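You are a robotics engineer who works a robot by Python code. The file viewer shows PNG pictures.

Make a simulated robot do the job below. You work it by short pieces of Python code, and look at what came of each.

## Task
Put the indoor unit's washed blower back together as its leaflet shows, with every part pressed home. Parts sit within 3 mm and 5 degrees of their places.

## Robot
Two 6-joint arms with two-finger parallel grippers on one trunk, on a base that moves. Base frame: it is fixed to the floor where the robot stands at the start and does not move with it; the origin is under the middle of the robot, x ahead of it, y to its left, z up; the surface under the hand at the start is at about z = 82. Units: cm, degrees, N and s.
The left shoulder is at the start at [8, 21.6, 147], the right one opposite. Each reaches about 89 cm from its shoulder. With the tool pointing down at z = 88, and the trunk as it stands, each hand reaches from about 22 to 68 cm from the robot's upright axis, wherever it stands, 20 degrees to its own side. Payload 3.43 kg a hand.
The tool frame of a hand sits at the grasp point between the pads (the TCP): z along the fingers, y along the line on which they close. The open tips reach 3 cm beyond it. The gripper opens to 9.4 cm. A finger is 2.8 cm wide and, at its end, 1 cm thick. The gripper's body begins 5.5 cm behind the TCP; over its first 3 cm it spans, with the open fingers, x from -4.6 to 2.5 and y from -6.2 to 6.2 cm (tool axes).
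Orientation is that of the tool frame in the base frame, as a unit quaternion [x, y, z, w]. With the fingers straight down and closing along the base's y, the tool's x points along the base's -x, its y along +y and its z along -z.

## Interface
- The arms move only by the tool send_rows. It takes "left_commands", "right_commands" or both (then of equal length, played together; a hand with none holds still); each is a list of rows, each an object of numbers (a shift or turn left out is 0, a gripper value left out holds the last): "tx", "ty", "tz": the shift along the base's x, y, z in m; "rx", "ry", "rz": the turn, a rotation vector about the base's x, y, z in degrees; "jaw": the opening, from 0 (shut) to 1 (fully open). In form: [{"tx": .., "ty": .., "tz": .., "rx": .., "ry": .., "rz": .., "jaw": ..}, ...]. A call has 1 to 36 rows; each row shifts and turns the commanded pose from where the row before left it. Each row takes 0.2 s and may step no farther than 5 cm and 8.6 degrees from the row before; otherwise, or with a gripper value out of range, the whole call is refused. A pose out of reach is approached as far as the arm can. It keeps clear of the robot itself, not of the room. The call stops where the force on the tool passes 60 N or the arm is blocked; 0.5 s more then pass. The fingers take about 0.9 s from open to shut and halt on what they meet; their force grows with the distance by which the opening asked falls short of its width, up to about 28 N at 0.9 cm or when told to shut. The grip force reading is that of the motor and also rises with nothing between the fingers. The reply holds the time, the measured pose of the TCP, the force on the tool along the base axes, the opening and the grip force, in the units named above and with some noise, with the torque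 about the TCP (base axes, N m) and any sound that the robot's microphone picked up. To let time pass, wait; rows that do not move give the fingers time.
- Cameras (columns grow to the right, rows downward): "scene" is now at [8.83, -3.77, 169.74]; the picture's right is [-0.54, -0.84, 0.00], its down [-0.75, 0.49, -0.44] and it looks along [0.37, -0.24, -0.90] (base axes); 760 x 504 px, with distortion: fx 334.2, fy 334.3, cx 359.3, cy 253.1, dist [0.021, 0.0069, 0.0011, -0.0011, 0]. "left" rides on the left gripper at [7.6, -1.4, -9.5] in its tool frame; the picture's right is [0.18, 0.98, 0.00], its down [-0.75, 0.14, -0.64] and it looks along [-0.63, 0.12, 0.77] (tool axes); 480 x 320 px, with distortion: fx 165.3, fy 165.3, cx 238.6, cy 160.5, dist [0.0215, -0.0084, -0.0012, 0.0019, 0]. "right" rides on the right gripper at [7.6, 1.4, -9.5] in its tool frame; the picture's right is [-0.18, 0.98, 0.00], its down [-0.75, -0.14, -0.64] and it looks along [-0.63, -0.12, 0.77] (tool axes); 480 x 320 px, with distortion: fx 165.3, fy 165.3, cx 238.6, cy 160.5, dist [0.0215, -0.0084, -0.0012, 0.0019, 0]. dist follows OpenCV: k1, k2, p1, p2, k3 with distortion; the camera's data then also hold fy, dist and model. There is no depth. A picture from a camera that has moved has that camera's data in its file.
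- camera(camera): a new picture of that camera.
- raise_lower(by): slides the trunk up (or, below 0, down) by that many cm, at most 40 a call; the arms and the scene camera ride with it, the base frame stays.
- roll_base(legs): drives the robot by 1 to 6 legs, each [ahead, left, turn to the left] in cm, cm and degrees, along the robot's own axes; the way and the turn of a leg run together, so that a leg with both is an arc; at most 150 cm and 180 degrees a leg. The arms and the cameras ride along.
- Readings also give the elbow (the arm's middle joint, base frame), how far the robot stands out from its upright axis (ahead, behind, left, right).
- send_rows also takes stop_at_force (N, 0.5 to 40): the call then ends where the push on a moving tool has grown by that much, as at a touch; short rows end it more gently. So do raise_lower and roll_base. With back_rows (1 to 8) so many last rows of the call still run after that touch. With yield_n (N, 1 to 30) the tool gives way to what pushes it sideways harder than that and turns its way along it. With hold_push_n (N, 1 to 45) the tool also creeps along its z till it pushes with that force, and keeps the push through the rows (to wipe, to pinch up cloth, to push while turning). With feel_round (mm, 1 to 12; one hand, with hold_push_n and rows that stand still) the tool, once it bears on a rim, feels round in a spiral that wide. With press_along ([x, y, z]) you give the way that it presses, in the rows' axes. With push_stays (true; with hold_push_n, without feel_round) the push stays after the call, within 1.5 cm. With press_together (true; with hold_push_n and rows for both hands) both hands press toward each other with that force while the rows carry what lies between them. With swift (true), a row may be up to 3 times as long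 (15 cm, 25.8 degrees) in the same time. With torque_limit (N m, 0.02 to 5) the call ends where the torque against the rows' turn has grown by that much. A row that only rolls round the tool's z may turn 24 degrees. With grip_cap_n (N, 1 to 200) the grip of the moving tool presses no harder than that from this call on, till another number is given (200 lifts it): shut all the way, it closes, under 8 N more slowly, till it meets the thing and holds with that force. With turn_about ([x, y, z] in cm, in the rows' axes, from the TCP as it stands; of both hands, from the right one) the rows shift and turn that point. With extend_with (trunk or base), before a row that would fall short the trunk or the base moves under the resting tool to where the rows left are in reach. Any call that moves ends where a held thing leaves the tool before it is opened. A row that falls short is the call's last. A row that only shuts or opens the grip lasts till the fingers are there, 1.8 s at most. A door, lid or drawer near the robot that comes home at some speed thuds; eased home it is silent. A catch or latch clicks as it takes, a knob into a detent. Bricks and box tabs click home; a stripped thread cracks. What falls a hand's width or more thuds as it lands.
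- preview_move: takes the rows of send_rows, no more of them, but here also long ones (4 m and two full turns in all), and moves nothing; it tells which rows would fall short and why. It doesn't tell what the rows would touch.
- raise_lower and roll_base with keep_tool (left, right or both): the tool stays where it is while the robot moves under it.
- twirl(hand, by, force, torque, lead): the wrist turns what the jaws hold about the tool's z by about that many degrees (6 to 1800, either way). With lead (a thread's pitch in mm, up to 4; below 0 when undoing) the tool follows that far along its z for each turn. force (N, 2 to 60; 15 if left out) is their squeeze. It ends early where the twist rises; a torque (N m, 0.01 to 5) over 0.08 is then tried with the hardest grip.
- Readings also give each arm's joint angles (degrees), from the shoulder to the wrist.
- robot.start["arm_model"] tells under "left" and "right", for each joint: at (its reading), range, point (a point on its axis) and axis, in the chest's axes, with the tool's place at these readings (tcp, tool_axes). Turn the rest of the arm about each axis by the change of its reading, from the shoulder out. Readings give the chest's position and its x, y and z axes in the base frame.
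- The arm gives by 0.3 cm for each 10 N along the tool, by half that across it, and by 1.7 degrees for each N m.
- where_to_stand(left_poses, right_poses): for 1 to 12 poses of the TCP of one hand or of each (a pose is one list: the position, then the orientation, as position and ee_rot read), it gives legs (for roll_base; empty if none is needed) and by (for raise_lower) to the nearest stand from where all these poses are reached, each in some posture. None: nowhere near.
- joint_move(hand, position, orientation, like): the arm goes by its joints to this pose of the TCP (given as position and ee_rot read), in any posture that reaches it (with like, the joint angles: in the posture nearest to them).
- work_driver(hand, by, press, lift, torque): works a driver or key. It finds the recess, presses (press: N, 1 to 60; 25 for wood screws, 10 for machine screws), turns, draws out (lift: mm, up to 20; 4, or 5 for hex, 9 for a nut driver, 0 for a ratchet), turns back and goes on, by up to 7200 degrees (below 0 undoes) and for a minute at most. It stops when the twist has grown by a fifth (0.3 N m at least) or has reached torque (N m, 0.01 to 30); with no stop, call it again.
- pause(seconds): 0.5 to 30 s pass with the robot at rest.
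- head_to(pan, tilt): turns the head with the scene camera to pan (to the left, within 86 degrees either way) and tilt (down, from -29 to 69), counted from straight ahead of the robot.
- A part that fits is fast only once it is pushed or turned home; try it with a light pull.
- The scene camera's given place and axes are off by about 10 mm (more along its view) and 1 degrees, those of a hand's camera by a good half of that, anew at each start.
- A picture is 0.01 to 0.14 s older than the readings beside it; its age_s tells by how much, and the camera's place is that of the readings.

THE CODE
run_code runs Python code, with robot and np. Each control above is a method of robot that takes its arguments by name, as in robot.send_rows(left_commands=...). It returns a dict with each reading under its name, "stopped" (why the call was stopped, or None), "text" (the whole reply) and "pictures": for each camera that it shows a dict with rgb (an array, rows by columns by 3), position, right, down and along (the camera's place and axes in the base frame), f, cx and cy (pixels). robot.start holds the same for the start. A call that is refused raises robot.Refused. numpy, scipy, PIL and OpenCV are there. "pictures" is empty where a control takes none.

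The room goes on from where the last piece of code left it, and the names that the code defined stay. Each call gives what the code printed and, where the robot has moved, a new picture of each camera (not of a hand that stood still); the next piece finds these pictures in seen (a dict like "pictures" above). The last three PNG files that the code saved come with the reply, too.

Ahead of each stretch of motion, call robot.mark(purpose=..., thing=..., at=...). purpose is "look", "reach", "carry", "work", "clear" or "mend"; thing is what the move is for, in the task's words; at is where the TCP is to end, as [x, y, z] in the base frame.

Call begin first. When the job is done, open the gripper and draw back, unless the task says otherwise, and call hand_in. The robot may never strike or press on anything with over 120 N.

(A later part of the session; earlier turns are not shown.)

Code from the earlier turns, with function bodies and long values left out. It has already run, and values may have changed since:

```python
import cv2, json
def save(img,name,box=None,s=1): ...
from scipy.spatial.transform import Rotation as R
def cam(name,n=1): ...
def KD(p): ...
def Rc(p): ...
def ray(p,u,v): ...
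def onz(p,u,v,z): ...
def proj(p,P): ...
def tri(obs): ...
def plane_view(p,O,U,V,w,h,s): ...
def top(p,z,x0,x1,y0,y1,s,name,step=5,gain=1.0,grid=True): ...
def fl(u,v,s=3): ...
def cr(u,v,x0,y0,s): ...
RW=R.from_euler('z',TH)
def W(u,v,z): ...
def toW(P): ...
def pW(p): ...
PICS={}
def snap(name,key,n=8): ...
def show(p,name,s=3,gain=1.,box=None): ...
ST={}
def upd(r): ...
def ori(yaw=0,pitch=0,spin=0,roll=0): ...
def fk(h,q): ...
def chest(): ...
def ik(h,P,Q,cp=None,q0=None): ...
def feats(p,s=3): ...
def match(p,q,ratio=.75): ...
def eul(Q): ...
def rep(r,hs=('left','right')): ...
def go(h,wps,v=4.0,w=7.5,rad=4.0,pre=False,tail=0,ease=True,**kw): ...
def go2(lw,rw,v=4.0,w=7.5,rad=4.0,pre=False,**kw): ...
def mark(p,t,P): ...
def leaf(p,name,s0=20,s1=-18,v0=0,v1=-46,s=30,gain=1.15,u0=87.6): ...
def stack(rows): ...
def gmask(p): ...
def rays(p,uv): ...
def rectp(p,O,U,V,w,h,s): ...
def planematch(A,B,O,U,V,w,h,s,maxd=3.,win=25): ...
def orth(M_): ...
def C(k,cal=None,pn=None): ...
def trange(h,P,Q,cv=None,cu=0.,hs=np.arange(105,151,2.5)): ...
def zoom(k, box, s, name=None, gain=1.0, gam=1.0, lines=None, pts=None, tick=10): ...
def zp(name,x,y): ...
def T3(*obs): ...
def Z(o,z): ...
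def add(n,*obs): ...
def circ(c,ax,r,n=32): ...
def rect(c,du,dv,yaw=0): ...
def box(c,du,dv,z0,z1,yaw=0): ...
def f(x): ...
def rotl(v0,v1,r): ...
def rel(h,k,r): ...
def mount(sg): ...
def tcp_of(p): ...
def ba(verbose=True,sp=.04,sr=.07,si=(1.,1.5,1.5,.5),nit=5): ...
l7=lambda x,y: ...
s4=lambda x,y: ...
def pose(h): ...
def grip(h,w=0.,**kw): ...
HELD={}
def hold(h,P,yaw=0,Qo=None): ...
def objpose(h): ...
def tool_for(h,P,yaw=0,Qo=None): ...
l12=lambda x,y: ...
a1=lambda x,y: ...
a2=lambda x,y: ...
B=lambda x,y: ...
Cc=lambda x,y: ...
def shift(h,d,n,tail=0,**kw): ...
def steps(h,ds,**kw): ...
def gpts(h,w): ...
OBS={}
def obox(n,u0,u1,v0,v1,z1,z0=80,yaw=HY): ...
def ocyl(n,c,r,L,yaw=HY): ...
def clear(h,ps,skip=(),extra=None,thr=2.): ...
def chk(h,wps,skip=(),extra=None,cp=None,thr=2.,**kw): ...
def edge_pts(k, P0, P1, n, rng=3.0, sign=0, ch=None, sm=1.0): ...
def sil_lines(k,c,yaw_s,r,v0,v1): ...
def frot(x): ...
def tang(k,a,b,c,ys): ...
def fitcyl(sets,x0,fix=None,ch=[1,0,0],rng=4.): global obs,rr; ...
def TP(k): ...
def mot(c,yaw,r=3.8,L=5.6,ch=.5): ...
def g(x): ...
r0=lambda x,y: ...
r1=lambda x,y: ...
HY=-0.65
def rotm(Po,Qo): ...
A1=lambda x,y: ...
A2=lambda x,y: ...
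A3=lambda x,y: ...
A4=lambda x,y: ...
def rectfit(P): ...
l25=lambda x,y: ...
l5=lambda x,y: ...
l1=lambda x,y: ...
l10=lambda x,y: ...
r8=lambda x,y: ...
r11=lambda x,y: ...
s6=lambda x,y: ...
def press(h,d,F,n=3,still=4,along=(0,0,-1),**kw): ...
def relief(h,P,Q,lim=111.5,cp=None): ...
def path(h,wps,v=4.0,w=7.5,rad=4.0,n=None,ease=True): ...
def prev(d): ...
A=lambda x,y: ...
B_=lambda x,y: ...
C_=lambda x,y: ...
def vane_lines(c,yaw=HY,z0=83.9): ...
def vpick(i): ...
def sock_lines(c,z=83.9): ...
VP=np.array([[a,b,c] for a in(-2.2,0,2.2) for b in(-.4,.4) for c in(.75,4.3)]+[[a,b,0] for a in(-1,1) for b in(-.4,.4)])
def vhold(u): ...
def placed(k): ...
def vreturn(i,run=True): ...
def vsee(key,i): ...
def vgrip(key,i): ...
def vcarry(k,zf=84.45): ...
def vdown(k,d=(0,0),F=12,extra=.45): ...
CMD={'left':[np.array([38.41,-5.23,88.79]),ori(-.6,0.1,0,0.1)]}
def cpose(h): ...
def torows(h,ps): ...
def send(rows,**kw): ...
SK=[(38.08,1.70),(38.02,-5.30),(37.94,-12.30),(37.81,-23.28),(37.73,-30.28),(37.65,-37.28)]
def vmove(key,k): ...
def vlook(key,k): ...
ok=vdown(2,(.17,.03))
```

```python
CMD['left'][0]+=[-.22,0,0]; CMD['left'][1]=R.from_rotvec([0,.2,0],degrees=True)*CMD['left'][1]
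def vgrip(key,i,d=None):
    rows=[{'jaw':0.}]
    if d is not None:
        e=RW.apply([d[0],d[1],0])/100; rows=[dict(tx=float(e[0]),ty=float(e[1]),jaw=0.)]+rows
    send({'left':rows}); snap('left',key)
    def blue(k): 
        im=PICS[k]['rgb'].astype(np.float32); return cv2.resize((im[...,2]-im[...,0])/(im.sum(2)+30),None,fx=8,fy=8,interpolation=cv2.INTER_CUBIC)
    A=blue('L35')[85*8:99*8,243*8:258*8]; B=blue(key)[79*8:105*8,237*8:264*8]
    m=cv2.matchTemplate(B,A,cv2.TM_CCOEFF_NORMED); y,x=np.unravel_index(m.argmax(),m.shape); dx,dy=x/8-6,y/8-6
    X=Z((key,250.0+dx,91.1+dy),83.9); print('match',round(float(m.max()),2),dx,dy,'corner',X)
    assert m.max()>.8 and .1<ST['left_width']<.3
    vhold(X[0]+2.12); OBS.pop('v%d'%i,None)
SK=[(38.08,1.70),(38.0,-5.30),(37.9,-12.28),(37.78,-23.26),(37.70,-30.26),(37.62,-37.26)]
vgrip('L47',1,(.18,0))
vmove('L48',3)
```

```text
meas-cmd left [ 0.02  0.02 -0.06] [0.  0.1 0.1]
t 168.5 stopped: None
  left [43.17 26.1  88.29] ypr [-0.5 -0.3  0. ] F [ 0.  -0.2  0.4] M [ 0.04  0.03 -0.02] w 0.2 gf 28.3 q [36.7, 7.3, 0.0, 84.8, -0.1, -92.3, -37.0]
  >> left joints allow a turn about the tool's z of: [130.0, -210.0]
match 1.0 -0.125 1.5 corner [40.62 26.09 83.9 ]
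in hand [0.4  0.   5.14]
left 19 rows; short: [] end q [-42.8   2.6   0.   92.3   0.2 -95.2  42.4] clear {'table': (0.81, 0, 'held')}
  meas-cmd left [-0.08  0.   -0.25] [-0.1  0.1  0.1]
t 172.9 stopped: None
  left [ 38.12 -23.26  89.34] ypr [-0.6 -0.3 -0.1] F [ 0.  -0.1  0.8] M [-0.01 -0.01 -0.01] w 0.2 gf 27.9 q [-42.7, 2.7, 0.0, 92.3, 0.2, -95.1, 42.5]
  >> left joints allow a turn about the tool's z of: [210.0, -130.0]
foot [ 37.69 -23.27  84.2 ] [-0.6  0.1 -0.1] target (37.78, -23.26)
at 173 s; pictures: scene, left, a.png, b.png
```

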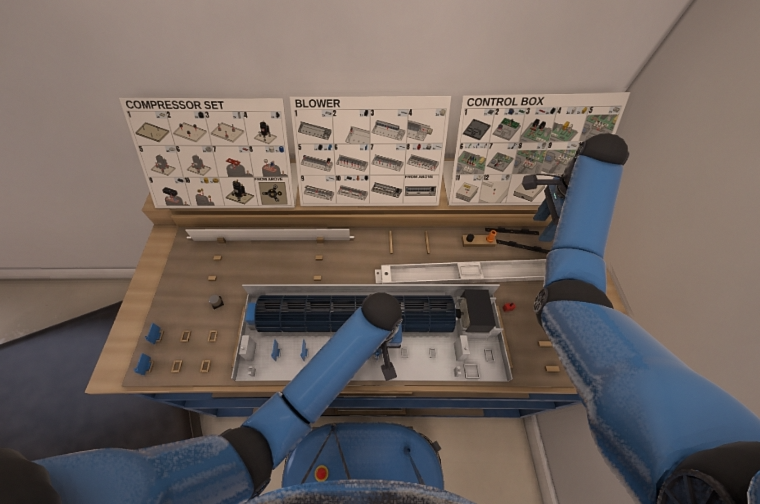

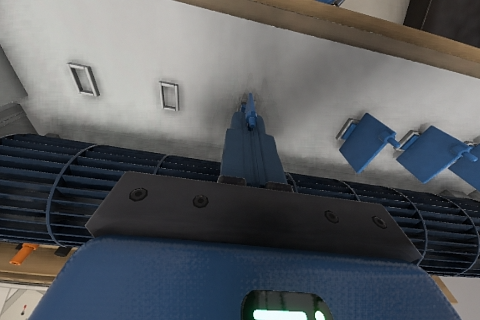

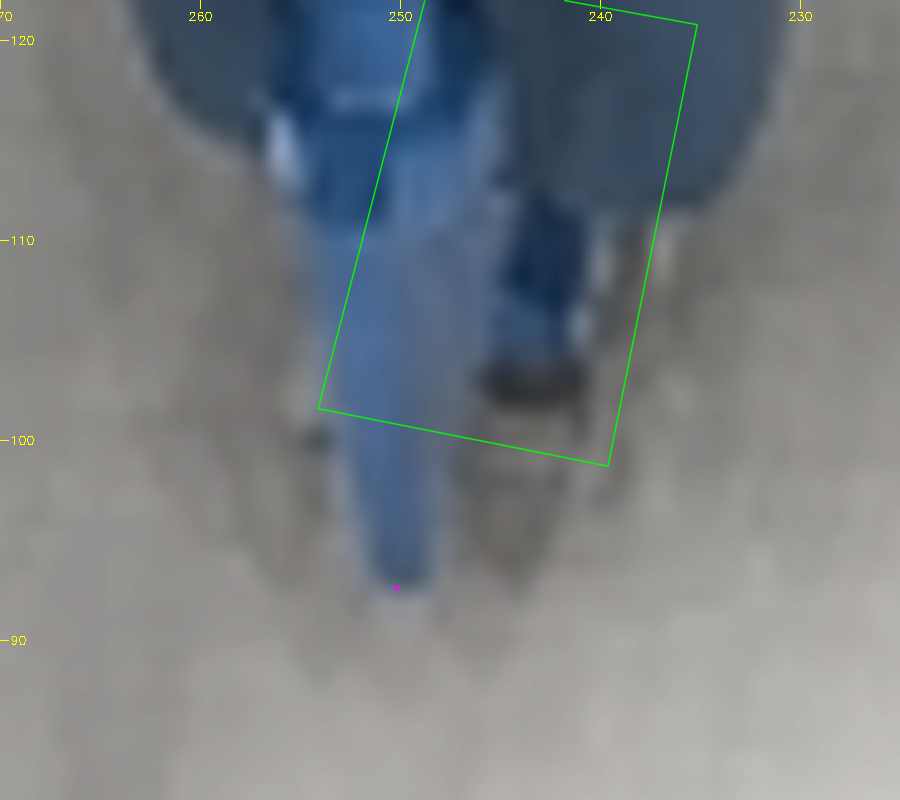

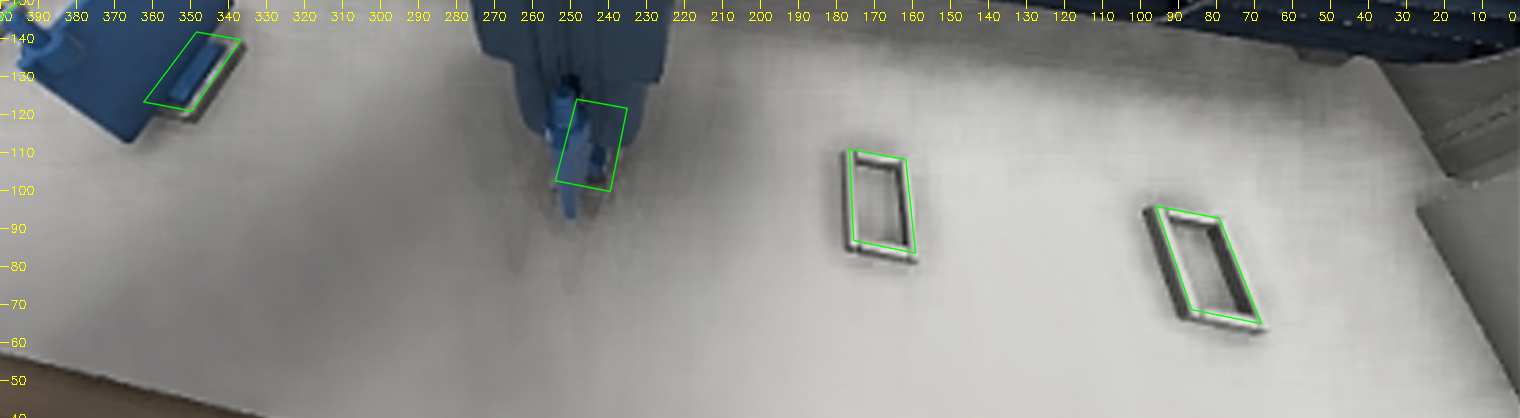

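```python
ok=vdown(3,(-.05,0),extra=.7)
if ok:
    placed(3); mark('clear','vane',pose('left')[0]+[0,0,5]); vreturn(3); vsee('L49',3)
else: vlook('L49',3)
```

```text
meas-cmd left [0.04 0.17 0.  ] [0.  0.2 0.1]
t 174.7 stopped: stopped in row 6 (left hand): the force on the tool changed by as much as was asked; the commanded pose now lies on the row's line, as far along as the tool got
  left [ 38.19 -23.09  88.79] ypr [-0.6 -0.5  0. ] F [-2.9 -0.9  2. ] M [-0.02  0.03 -0.03] w 0.2 gf 27.9 q [-42.6, 2.8, 0.0, 91.0, 0.3, -94.0, 42.4]
  >> left joints allow a turn about the tool's z of: [210.0, -130.0]
  >> heard: snap
  >> stopped in row 6 (left hand): the force on the tool changed by as much as was asked; the commanded pose now lies on the row's line, as far along as the tool got
foot [ 37.75 -23.09  83.65] [-0.5  0.2  0. ]
left 21 rows; short: [] end q [ 51.3   6.7   0.   85.4  -0.  -92.1 -51.7] clear {'p3': (1.13, 0, 'finger'), 'v3': (1.26, 19, 'finger')}
  meas-cmd left [-0.02  0.05 -0.29] [-0.1  0.  -0.1]
t 179.9 stopped: None
  left [35.85 33.2  88.06] ypr [-0.7 -0.  -0.1] F [-0.4  0.2  0.5] M [0.02 0.   0.03] w 3.36 gf 0.1 q [51.4, 6.6, 0.0, 85.0, 0.1, -91.6, -51.7]
  >> left joints allow a turn about the tool's z of: [120.0, -220.0]
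at 180 s; pictures: scene, left, a.png
```

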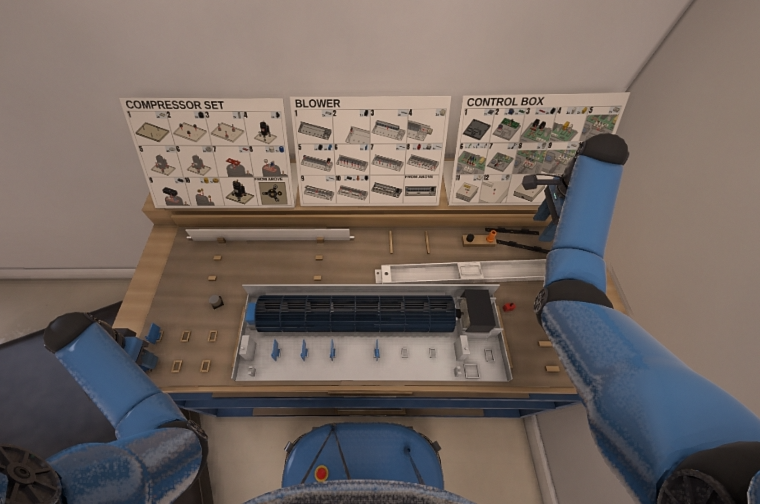

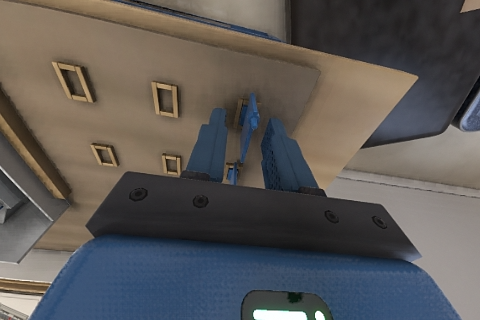

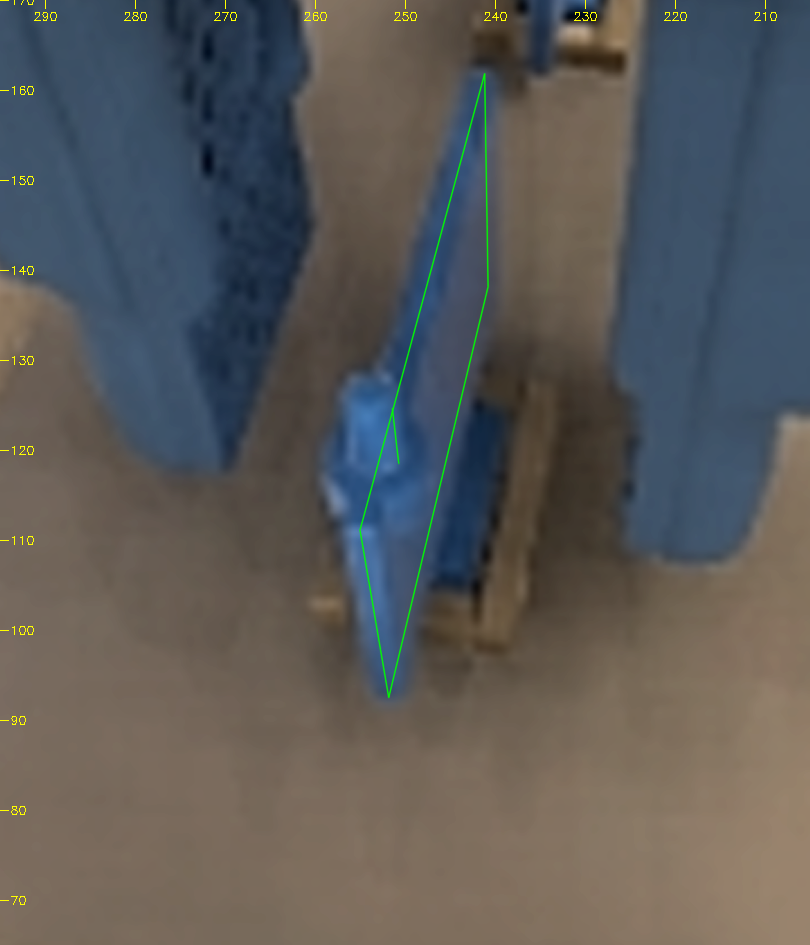

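```python
CMD['left'][0]+=[0,.04,-.22]
SK[3]=(37.67,-23.2);SK[4]=(37.6,-30.2);SK[5]=(37.52,-37.2)
vgrip('L50',3,(0,.08))
vmove('L51',4)
```

```text
meas-cmd left [-0.07 -0.    0.05] [-0.1 -0.1 -0. ]
t 180.9 stopped: None
  left [35.8  33.27 88.18] ypr [-0.7  0.1 -0.1] F [0.3 1.3 0.5] M [ 0.   -0.02 -0.01] w 0.22 gf 28.1 q [51.5, 6.7, 0.0, 85.0, 0.1, -91.7, -51.8]
  >> left joints allow a turn about the tool's z of: [120.0, -220.0]
match 1.0 0.375 0.5 corner [33.16 33.26 83.9 ]
in hand [0.53 0.   5.03]
left 23 rows; short: [] end q [-49.8  10.6   0.   82.4   0.  -92.8  49.4] clear {'table': (0.81, 0, 'held')}
  meas-cmd left [ 0.28 -0.05  0.11] [ 0.1  0.  -0.1]
t 186.1 stopped: None
  left [ 38.4  -30.25  89.59] ypr [-0.7  0.1 -0. ] F [ 0.3 -0.1  0.4] M [-0.02  0.01 -0.03] w 0.22 gf 28.3 q [-49.6, 10.9, 0.0, 82.4, -0.1, -93.1, 49.3]
  >> left joints allow a turn about the tool's z of: [220.0, -120.0]
foot [ 37.88 -30.24  84.56] [-0.7  0.   0.1] target (37.6, -30.2)
at 186 s; pictures: scene, left, a.png, b.png
```

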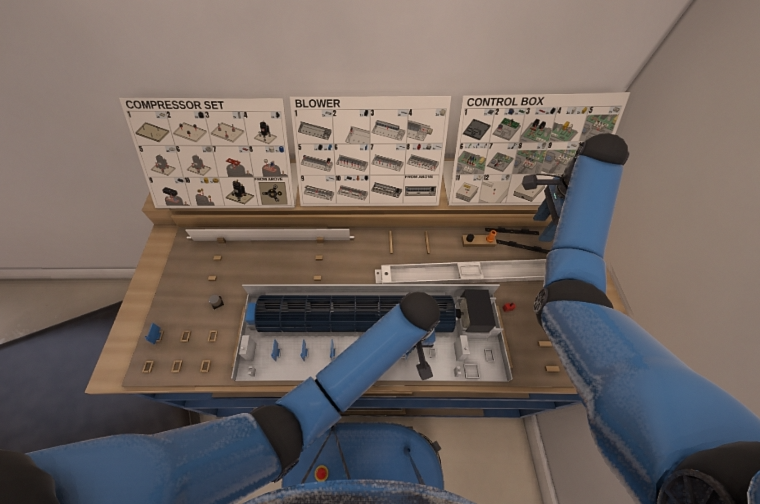

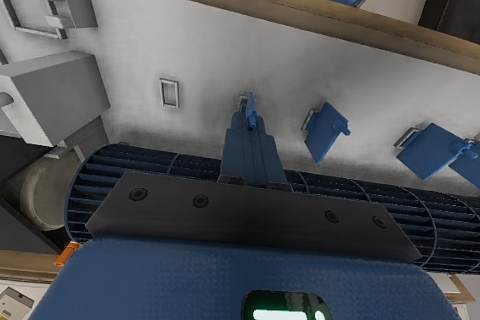

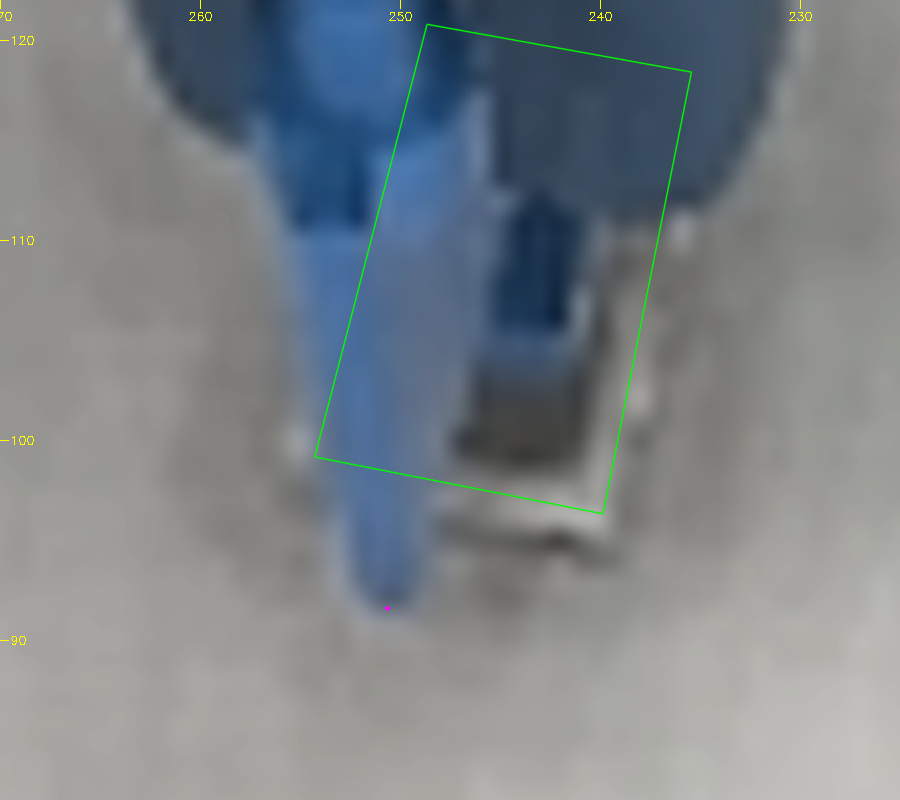

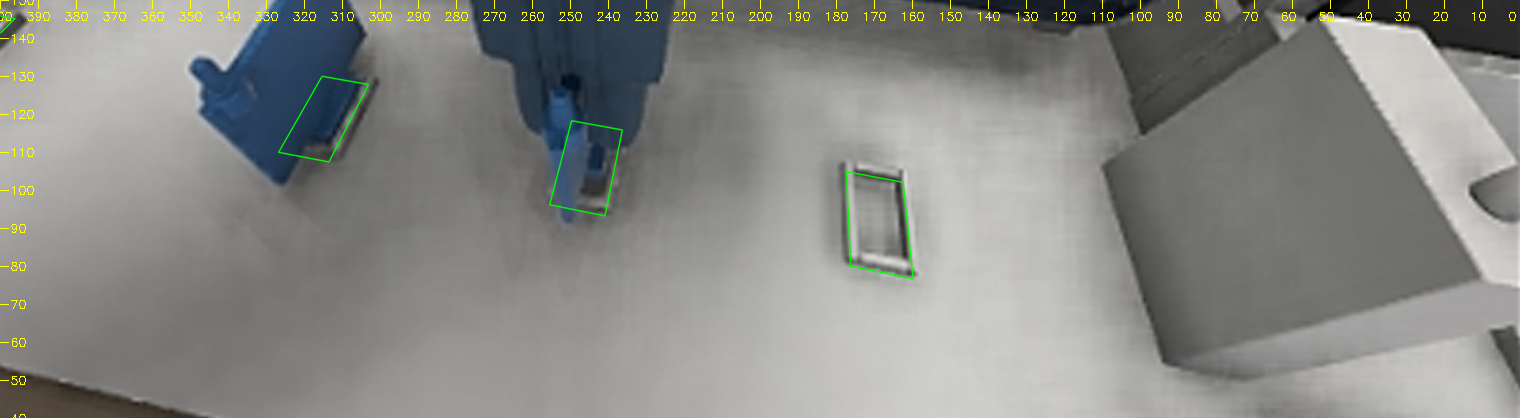

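```python
ok=vdown(4,(0,0),extra=.45)
if ok:
    placed(4); mark('clear','vane',pose('left')[0]+[0,0,5]); vreturn(0); vsee('L52',0)
else: vlook('L52',4)
```

```text
meas-cmd left [ 0.2  -0.1   0.56] [ 0.   0.  -0.1]
t 187.8 stopped: None
  left [ 38.32 -30.3   88.53] ypr [-0.7  0.1 -0.1] F [-1.1  3.  11.1] M [0.11 0.09 0.  ] w 0.22 gf 28.3 q [-49.7, 11.2, 0.0, 79.9, 0.0, -91.1, 49.4]
  >> left joints allow a turn about the tool's z of: [220.0, -120.0]
  >> heard: snap
foot [ 37.8 -30.3  83.5] [-0.7  0.   0. ]
left 23 rows; short: [] end q [ 43.8  15.1   0.   74.2  -0.1 -89.2 -44.3] clear {'p4': (1.2, 0, 'finger'), 'v0': (1.28, 21, 'finger')}
  meas-cmd left [ 0.08 -0.04  0.17] [-0.   0.1 -0. ]
t 194.5 stopped: None
  left [43.33 33.04 88.52] ypr [-0.7 -0.1 -0. ] F [ 0.3 -0.  -0.5] M [-0.04 -0.01 -0.01] w 3.39 gf 0.0 q [43.9, 14.9, 0.0, 74.8, 0.1, -89.8, -44.2]
  >> left joints allow a turn about the tool's z of: [120.0, -210.0]
at 194 s; pictures: scene, left, a.png
```

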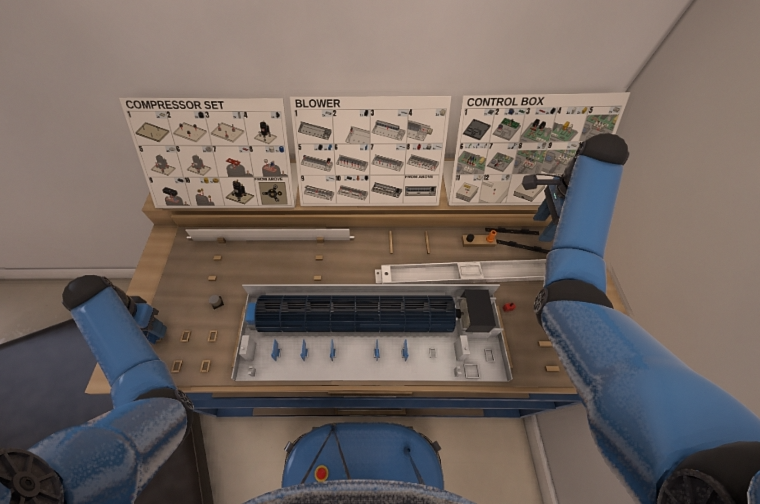

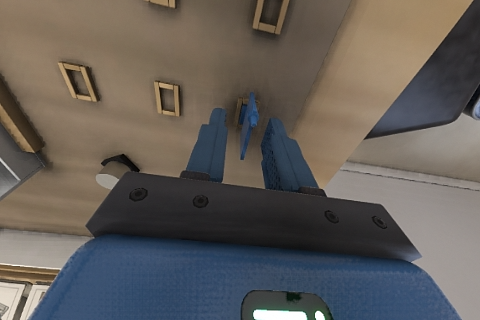

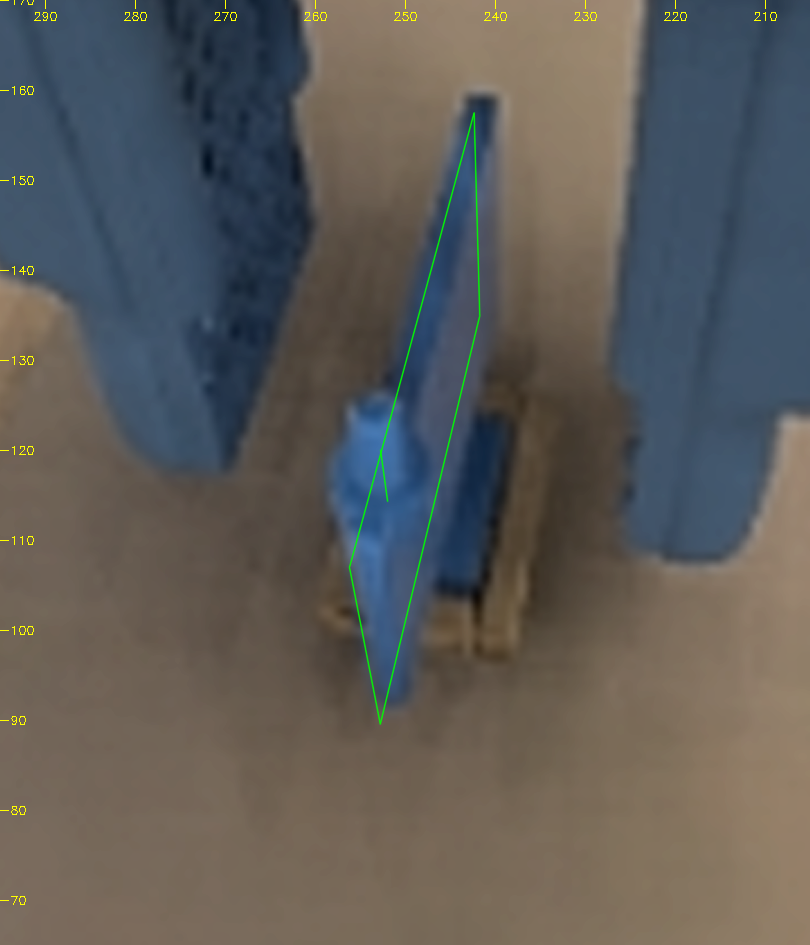

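```python
CMD['left'][0]+=[.1,-.03,.1]
SK[4]=(37.7,-30.22);SK[5]=(37.62,-37.22)
vgrip('L53',0,(0,.06))
w=vcarry(5); chk('left',w,extra=VP,v=3.5,rad=3.,thr=2.5); go('left',w,v=[3.5]*(len(w)-1)+[2.],rad=3.,pre=True)
w2=w+[(w[-1][0]-[0,0,1.4],w[-1][1],None)]; go('left',w2,v=3.5,rad=3.,pre=True)
```

```text
meas-cmd left [ 0.04 -0.12  0.13] [ 0.   0.1 -0.1]
t 195.9 stopped: None
  left [43.39 32.99 88.58] ypr [-0.7 -0.1  0. ] F [1.  0.8 0.1] M [ 0.05  0.01 -0.01] w 0.2 gf 28.2 q [43.8, 15.0, 0.0, 74.9, 0.0, -89.9, -44.1]
  >> left joints allow a turn about the tool's z of: [120.0, -210.0]
match 1.0 0.0 0.5 corner [40.87 33.02 83.9 ]
in hand [0.39 0.   5.43]
left 25 rows; short: [] end q [-55.2  20.5   0.   69.1   0.1 -89.7  54.8] clear {'table': (0.82, 0, 'held'), 'pegL': (1.49, 9, 'held'), 'rotor': (1.71, 24, 'held')}
26 every row is in reach
25 every row is in reach
at 196 s; pictures: scene, left
```

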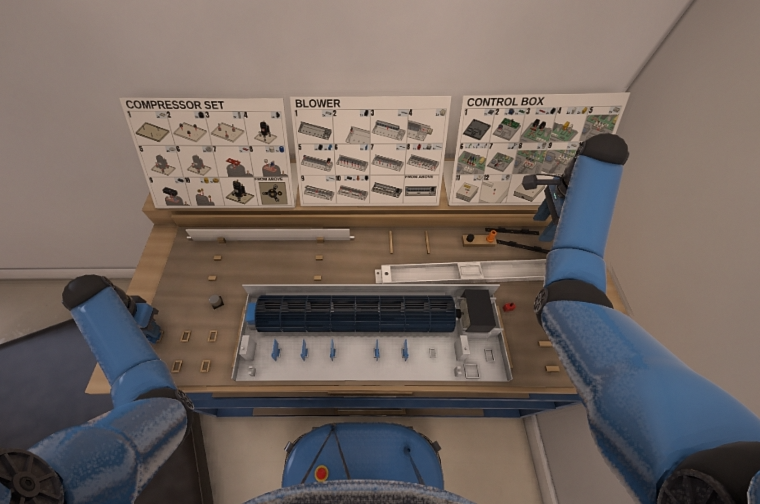

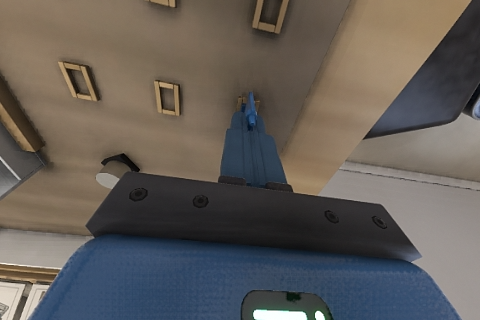

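```python
vmove('L54',5)
```

```text
left 25 rows; short: [] end q [-55.2  20.5   0.   69.1   0.1 -89.7  54.8] clear {'table': (0.82, 0, 'held'), 'pegL': (1.49, 9, 'held')}
  meas-cmd left [ 0.04 -0.02 -0.2 ] [-0.  -0.1  0.1]
t 201.5 stopped: None
  left [ 38.06 -37.25  89.68] ypr [-0.6  0.   0. ] F [ 0.1 -0.3 -0.2] M [ 0.01 -0.01  0.01] w 0.2 gf 27.9 q [-55.3, 20.6, 0.0, 68.7, 0.0, -89.2, 55.0]
  >> left joints allow a turn about the tool's z of: [220.0, -110.0]
foot [ 37.67 -37.24  84.25] [-0.6 -0.1 -0. ] target (37.62, -37.22)
at 201 s; pictures: scene, left, a.png, b.png
```

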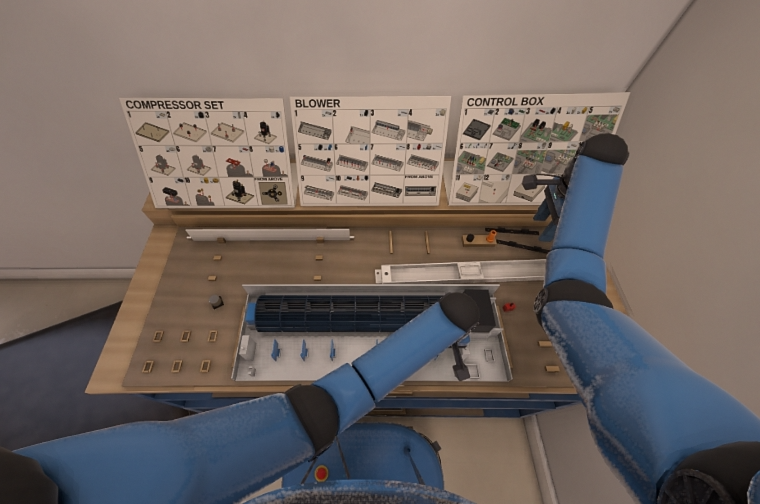

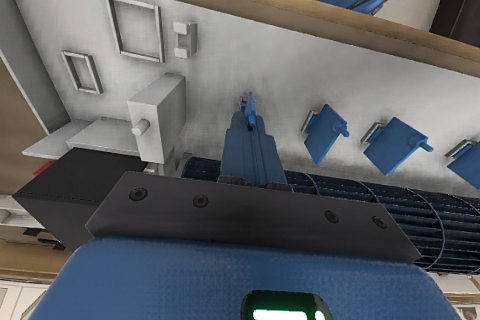

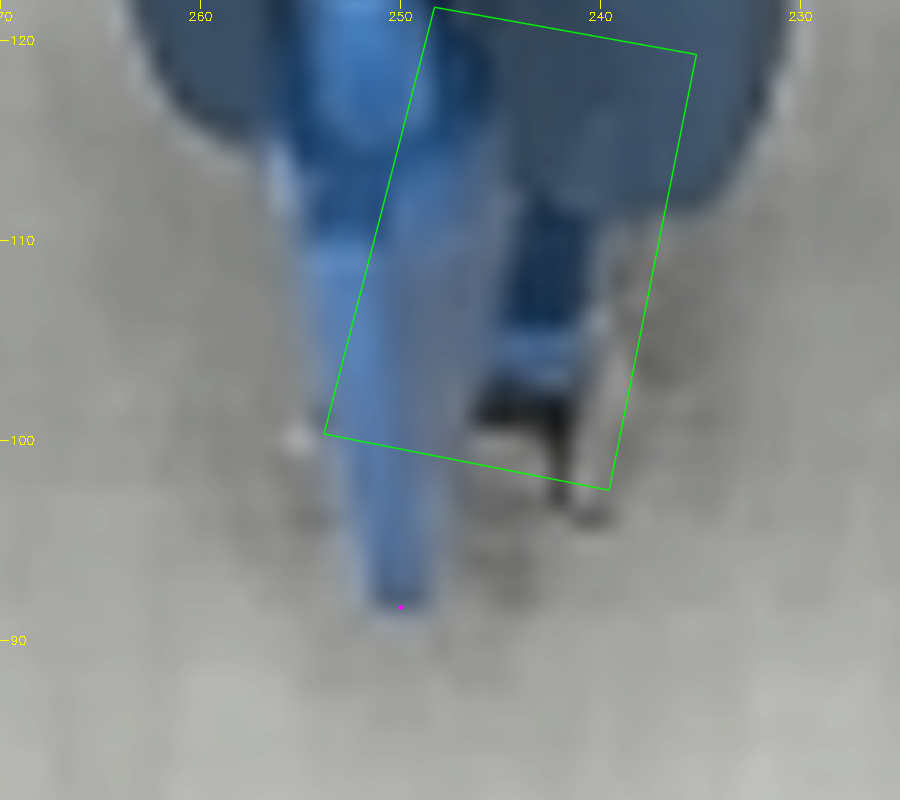

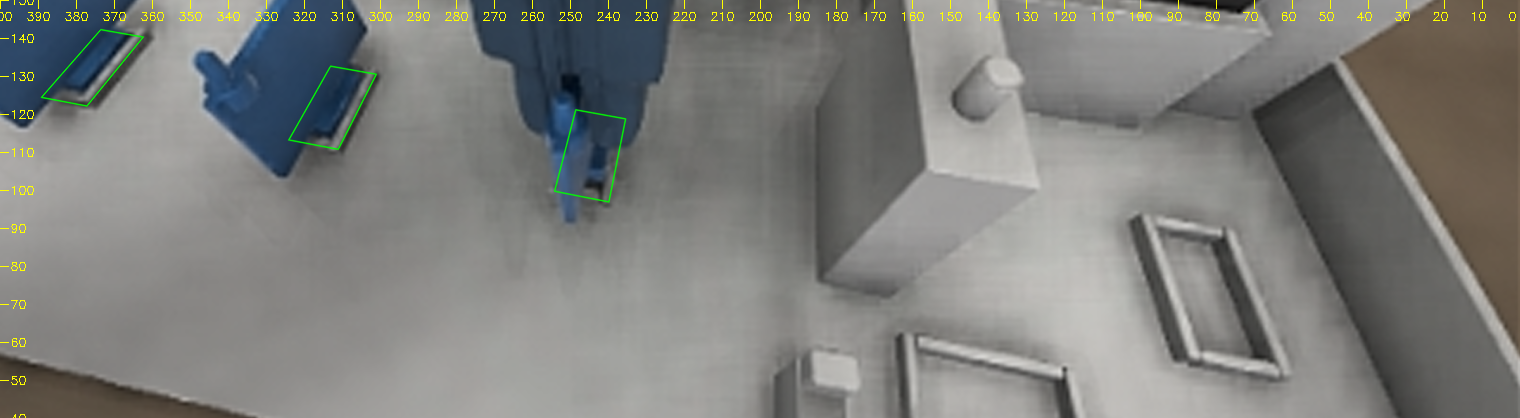

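```python
ok=vdown(5,(0,.07),extra=.6); print(ok)
snap('left','L55'); snap('right','R27'); snap('scene','S27')
zoom('R27',(260,0,345,125),9,'a.png',gain=3.2,gam=.8)
zoom('S26',(480,218,560,258),16,'b.png',gain=1.6,gam=.8)
zoom('L55',(40,0,210,150),8,'c.png')
```

```text
meas-cmd left [-0.06 -0.17  0.22] [-0.2 -0.1  0. ]
t 203.1 stopped: None
  left [ 37.96 -37.33  88.75] ypr [-0.7 -0.  -0.2] F [ 0.1  0.2 10.6] M [ 0.    0.08 -0.02] w 0.2 gf 28.0 q [-55.1, 20.7, 0.0, 67.0, 0.1, -87.6, 54.8]
  >> left joints allow a turn about the tool's z of: [220.0, -110.0]
  >> heard: snap
foot [ 37.57 -37.35  83.32] [-0.6 -0.1 -0.2]
True
at 203 s; pictures: scene, left, a.png, b.png, c.png
```

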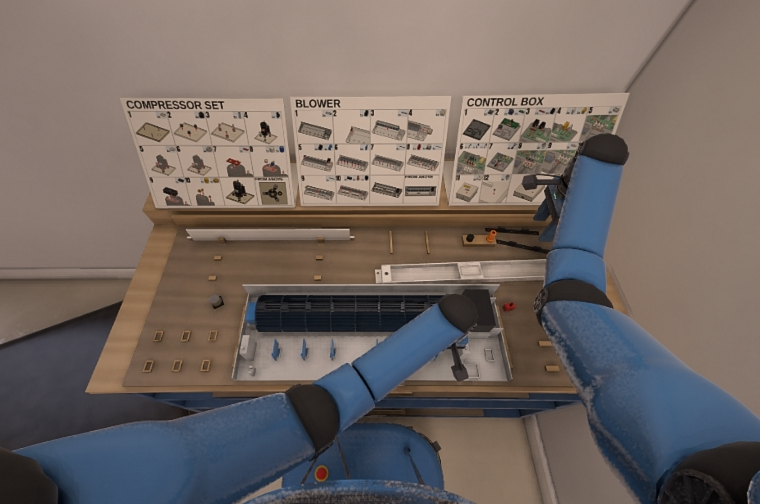

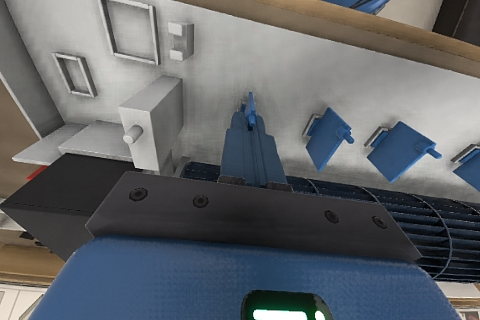

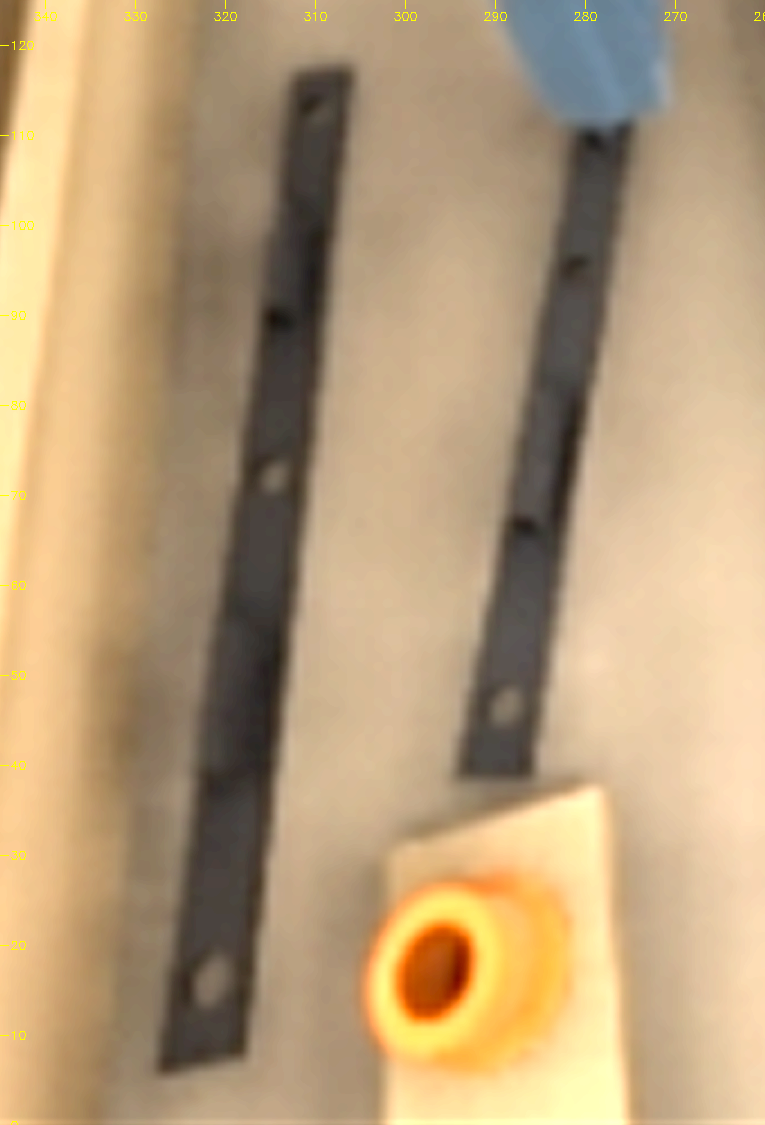

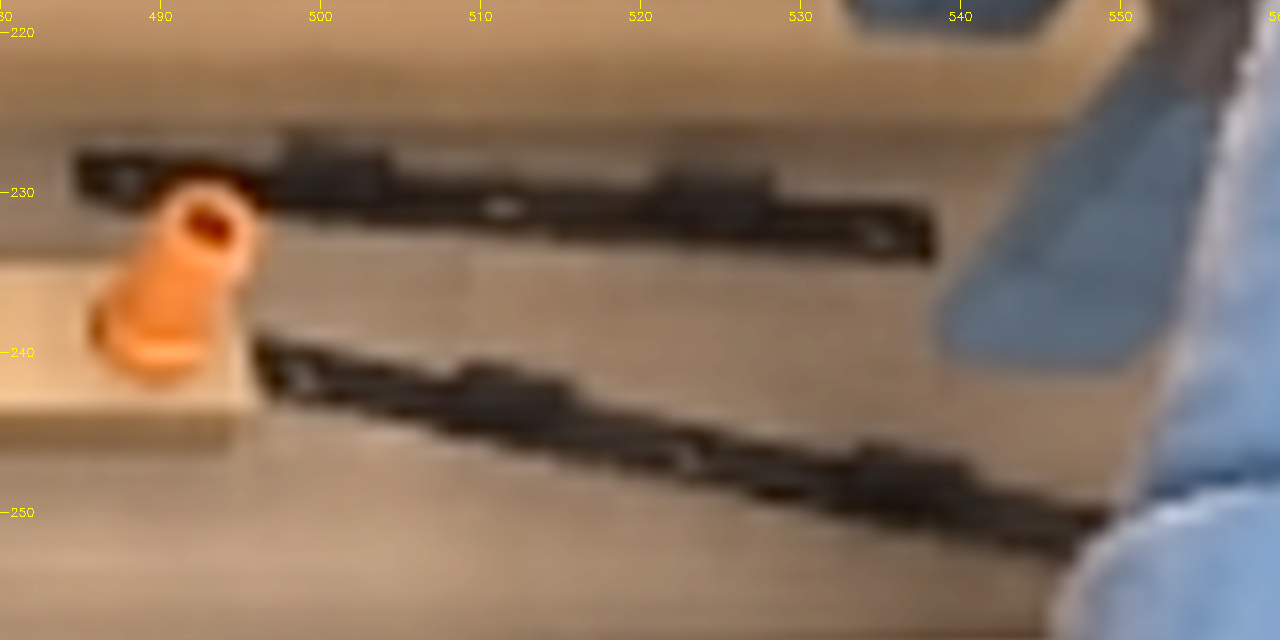

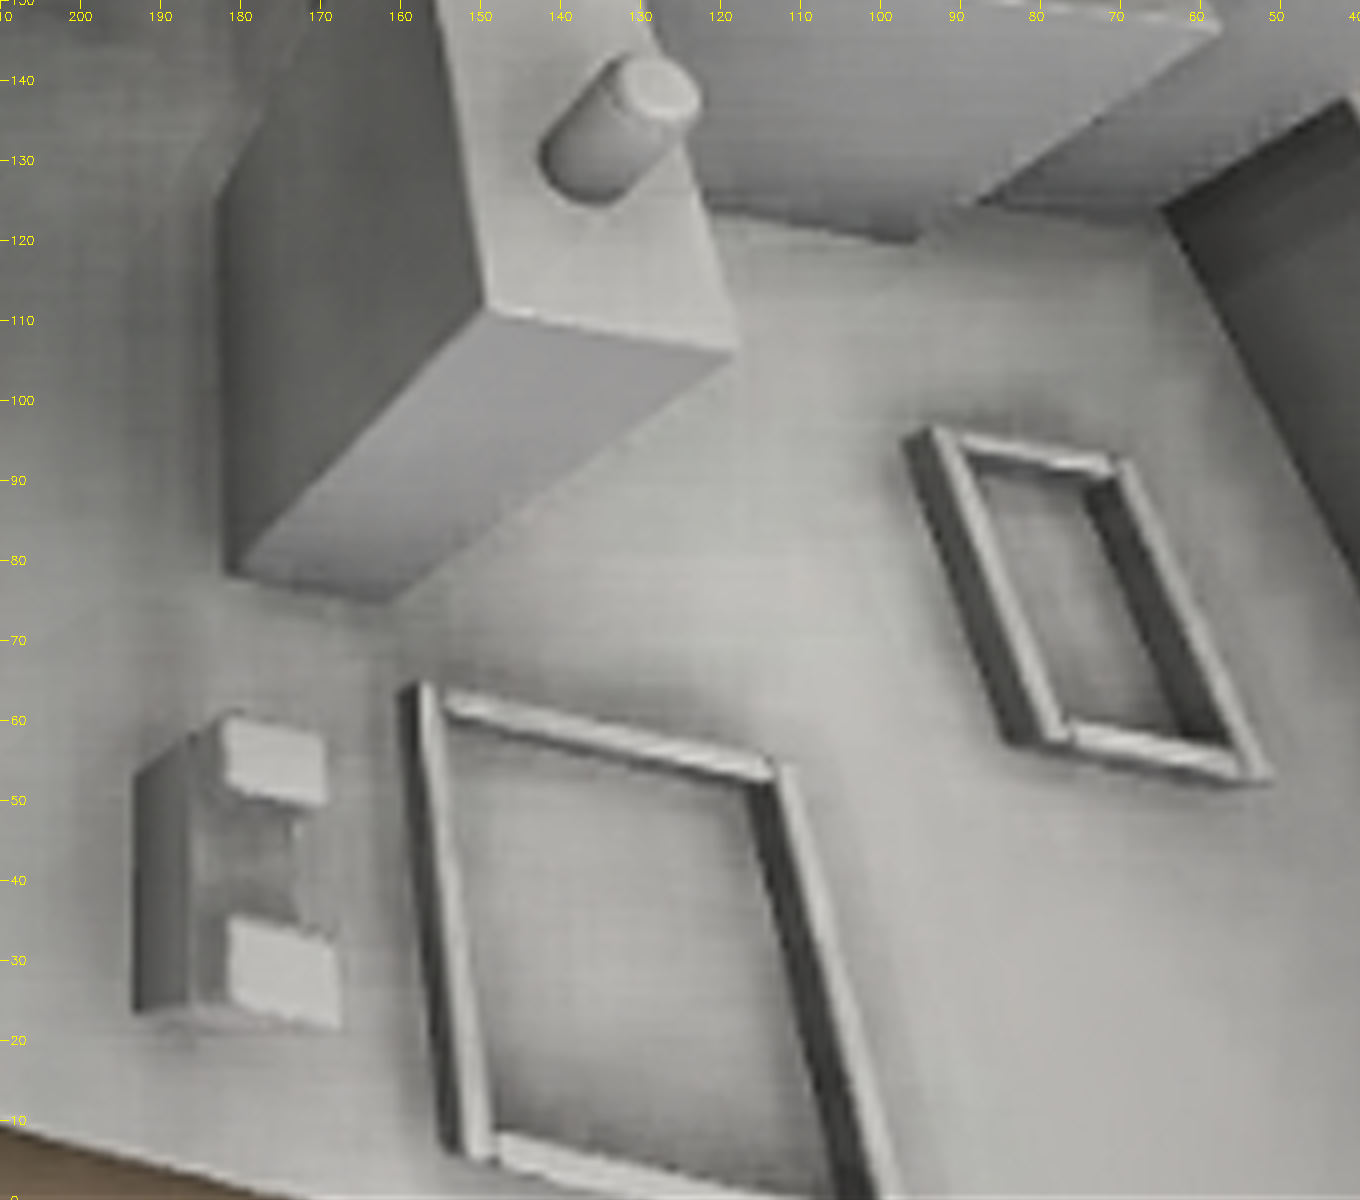

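```python
A=lambda x,y:zp('a.png',x,y);B_=lambda x,y:zp('b.png',x,y);C_=lambda x,y:zp('c.png',x,y)
for a,b in[((211,980),(128,181)),((272,476),(503,207)),((315,110),(877,235)),((506,705),(303,377)),((575,266),(685,458))]:
    print(T3(A(*a),B_(*b)),Z(A(*a),83.4))
print('link1 corners',[Z(A(*p),83.45) for p in[(160,1073),(245,1055),(352,66),(294,71)]])
print('link2 corners',[Z(A(*p),83.45) for p in[(458,775),(535,775)]])
print('tab1 L',T3(A(222,775),B_(283,156)),T3(A(238,612),B_(390,158)))
print('tab1 R',T3(A(278,310),B_(662,178)),T3(A(290,205),B_(772,178)))
print('tab2 L',T3(A(522,520),B_(462,372)),T3(A(548,385),B_(572,385)))
print('spigot',T3(A(434,972),B_(207,225)))
print('switch socket');rectfit([Z(C_(*p),84.08) for p in[(937,437),(1122,472),(1260,775),(1058,735)]])
print('stepper socket');print([Z(C_(*p),84.0) for p in[(430,697),(785,775),(482,1145)]])
print('peg',[Z(C_(661,88),z) for z in(90.8,91,91.2)],'post',[Z(C_(*p),90.05) for p in[(487,308),(737,352),(590,160)]],'post foot',[Z(C_(*p),83.5) for p in[(228,573),(388,603)]])
for z in (86,86.5,87):print('fork',z,[Z(C_(*p),z) for p in[(222,713),(325,735),(327,807),(226,788),(229,915),(336,938),(340,1028),(229,1003)]])
print('fork foot',[Z(C_(*p),83.5) for p in[(135,775),(135,1010)]])
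zoom('L55',(280,90,480,200),7,'a.png',gain=1.1)
```

```text
(array([ 75.65, -59.21,  83.15]), [[-0.1, 0.2], [-0.0, -0.0]]) [ 75.58 -59.18  83.4 ]
(array([ 74.92, -66.21,  83.19]), [[-0.2, 0.3], [-0.2, -0.1]]) [ 74.87 -66.1   83.4 ]
(array([ 74.32, -73.37,  82.93]), [[0.0, -0.1], [0.1, -0.0]]) [ 74.18 -73.13  83.4 ]
(array([ 71.06, -61.54,  83.17]), [[-0.1, 0.3], [-0.1, -0.1]]) [ 71.03 -61.48  83.4 ]
(array([ 69.31, -68.51,  82.88]), [[0.1, -0.5], [0.3, 0.0]]) [ 69.21 -68.4   83.4 ]
link1 corners [array([ 76.23, -58.29,  83.45]), array([ 75.03, -58.16,  83.45]), array([ 73.4 , -73.93,  83.45]), array([ 74.6 , -74.14,  83.45])]
link2 corners [array([ 71.84, -60.72,  83.45]), array([ 70.63, -60.39,  83.45])]
tab1 L (array([ 75.05, -61.53,  84.76]), [[-0.0, 0.1], [-0.0, -0.0]]) (array([ 75.  , -63.68,  84.63]), [[0.4, -0.7], [0.3, 0.1]])
tab1 R (array([ 74.35, -68.48,  84.88]), [[0.0, -0.0], [0.0, 0.0]]) (array([ 74.04, -70.27,  85.28]), [[-0.0, 0.1], [-0.1, -0.0]])
tab2 L (array([ 70.38, -63.96,  84.32]), [[-0.1, 0.2], [-0.1, -0.0]]) (array([ 69.72, -65.78,  84.79]), [[0.2, -0.7], [0.4, 0.1]])
spigot (array([ 71.11, -58.1 ,  88.2 ]), [[-0.2, 0.3], [-0.1, -0.1]])
switch socket
centre [ 36.83 -51.26  84.08] side a 1.74 -90.7 side b 2.74 -178.7
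stepper socket
[array([ 34.72, -44.76,  84.  ]), array([ 34.68, -47.88,  84.  ]), array([ 31.58, -44.75,  84.  ])]
peg [array([ 37.03, -44.09,  90.8 ]), array([ 36.88, -43.96,  91.  ]), array([ 36.72, -43.83,  91.2 ])] post [array([ 35.58, -43.04,  90.05]), array([ 35.58, -44.58,  90.05]), array([ 36.88, -43.94,  90.05])] post foot [array([ 35.62, -43.06,  83.5 ]), array([ 35.64, -44.65,  83.5 ])]
fork 86 [array([ 33.78, -42.3 ,  86.  ]), array([ 33.78, -43.11,  86.  ]), array([ 33.29, -43.08,  86.  ]), array([ 33.27, -42.31,  86.  ]), array([ 32.47, -42.3 ,  86.  ]), array([ 32.48, -43.08,  86.  ]), array([ 31.96, -43.06,  86.  ]), array([ 31.95, -42.28,  86.  ])]
fork 86.5 [array([ 33.68, -42.17,  86.5 ]), array([ 33.67, -42.94,  86.5 ]), array([ 33.2 , -42.92,  86.5 ]), array([ 33.18, -42.18,  86.5 ]), array([ 32.41, -42.17,  86.5 ]), array([ 32.42, -42.91,  86.5 ]), array([ 31.92, -42.9 ,  86.5 ]), array([ 31.92, -42.15,  86.5 ])]
fork 87 [array([ 33.57, -42.04,  87.  ]), array([ 33.56, -42.78,  87.  ]), array([ 33.11, -42.76,  87.  ]), array([ 33.09, -42.05,  87.  ]), array([ 32.35, -42.04,  87.  ]), array([ 32.36, -42.75,  87.  ]), array([ 31.89, -42.74,  87.  ]), array([ 31.88, -42.02,  87.  ])]
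fork foot [array([ 33.66, -42.12,  83.5 ]), array([ 31.94, -42.13,  83.5 ])]
at 203 s; pictures: a.png
```

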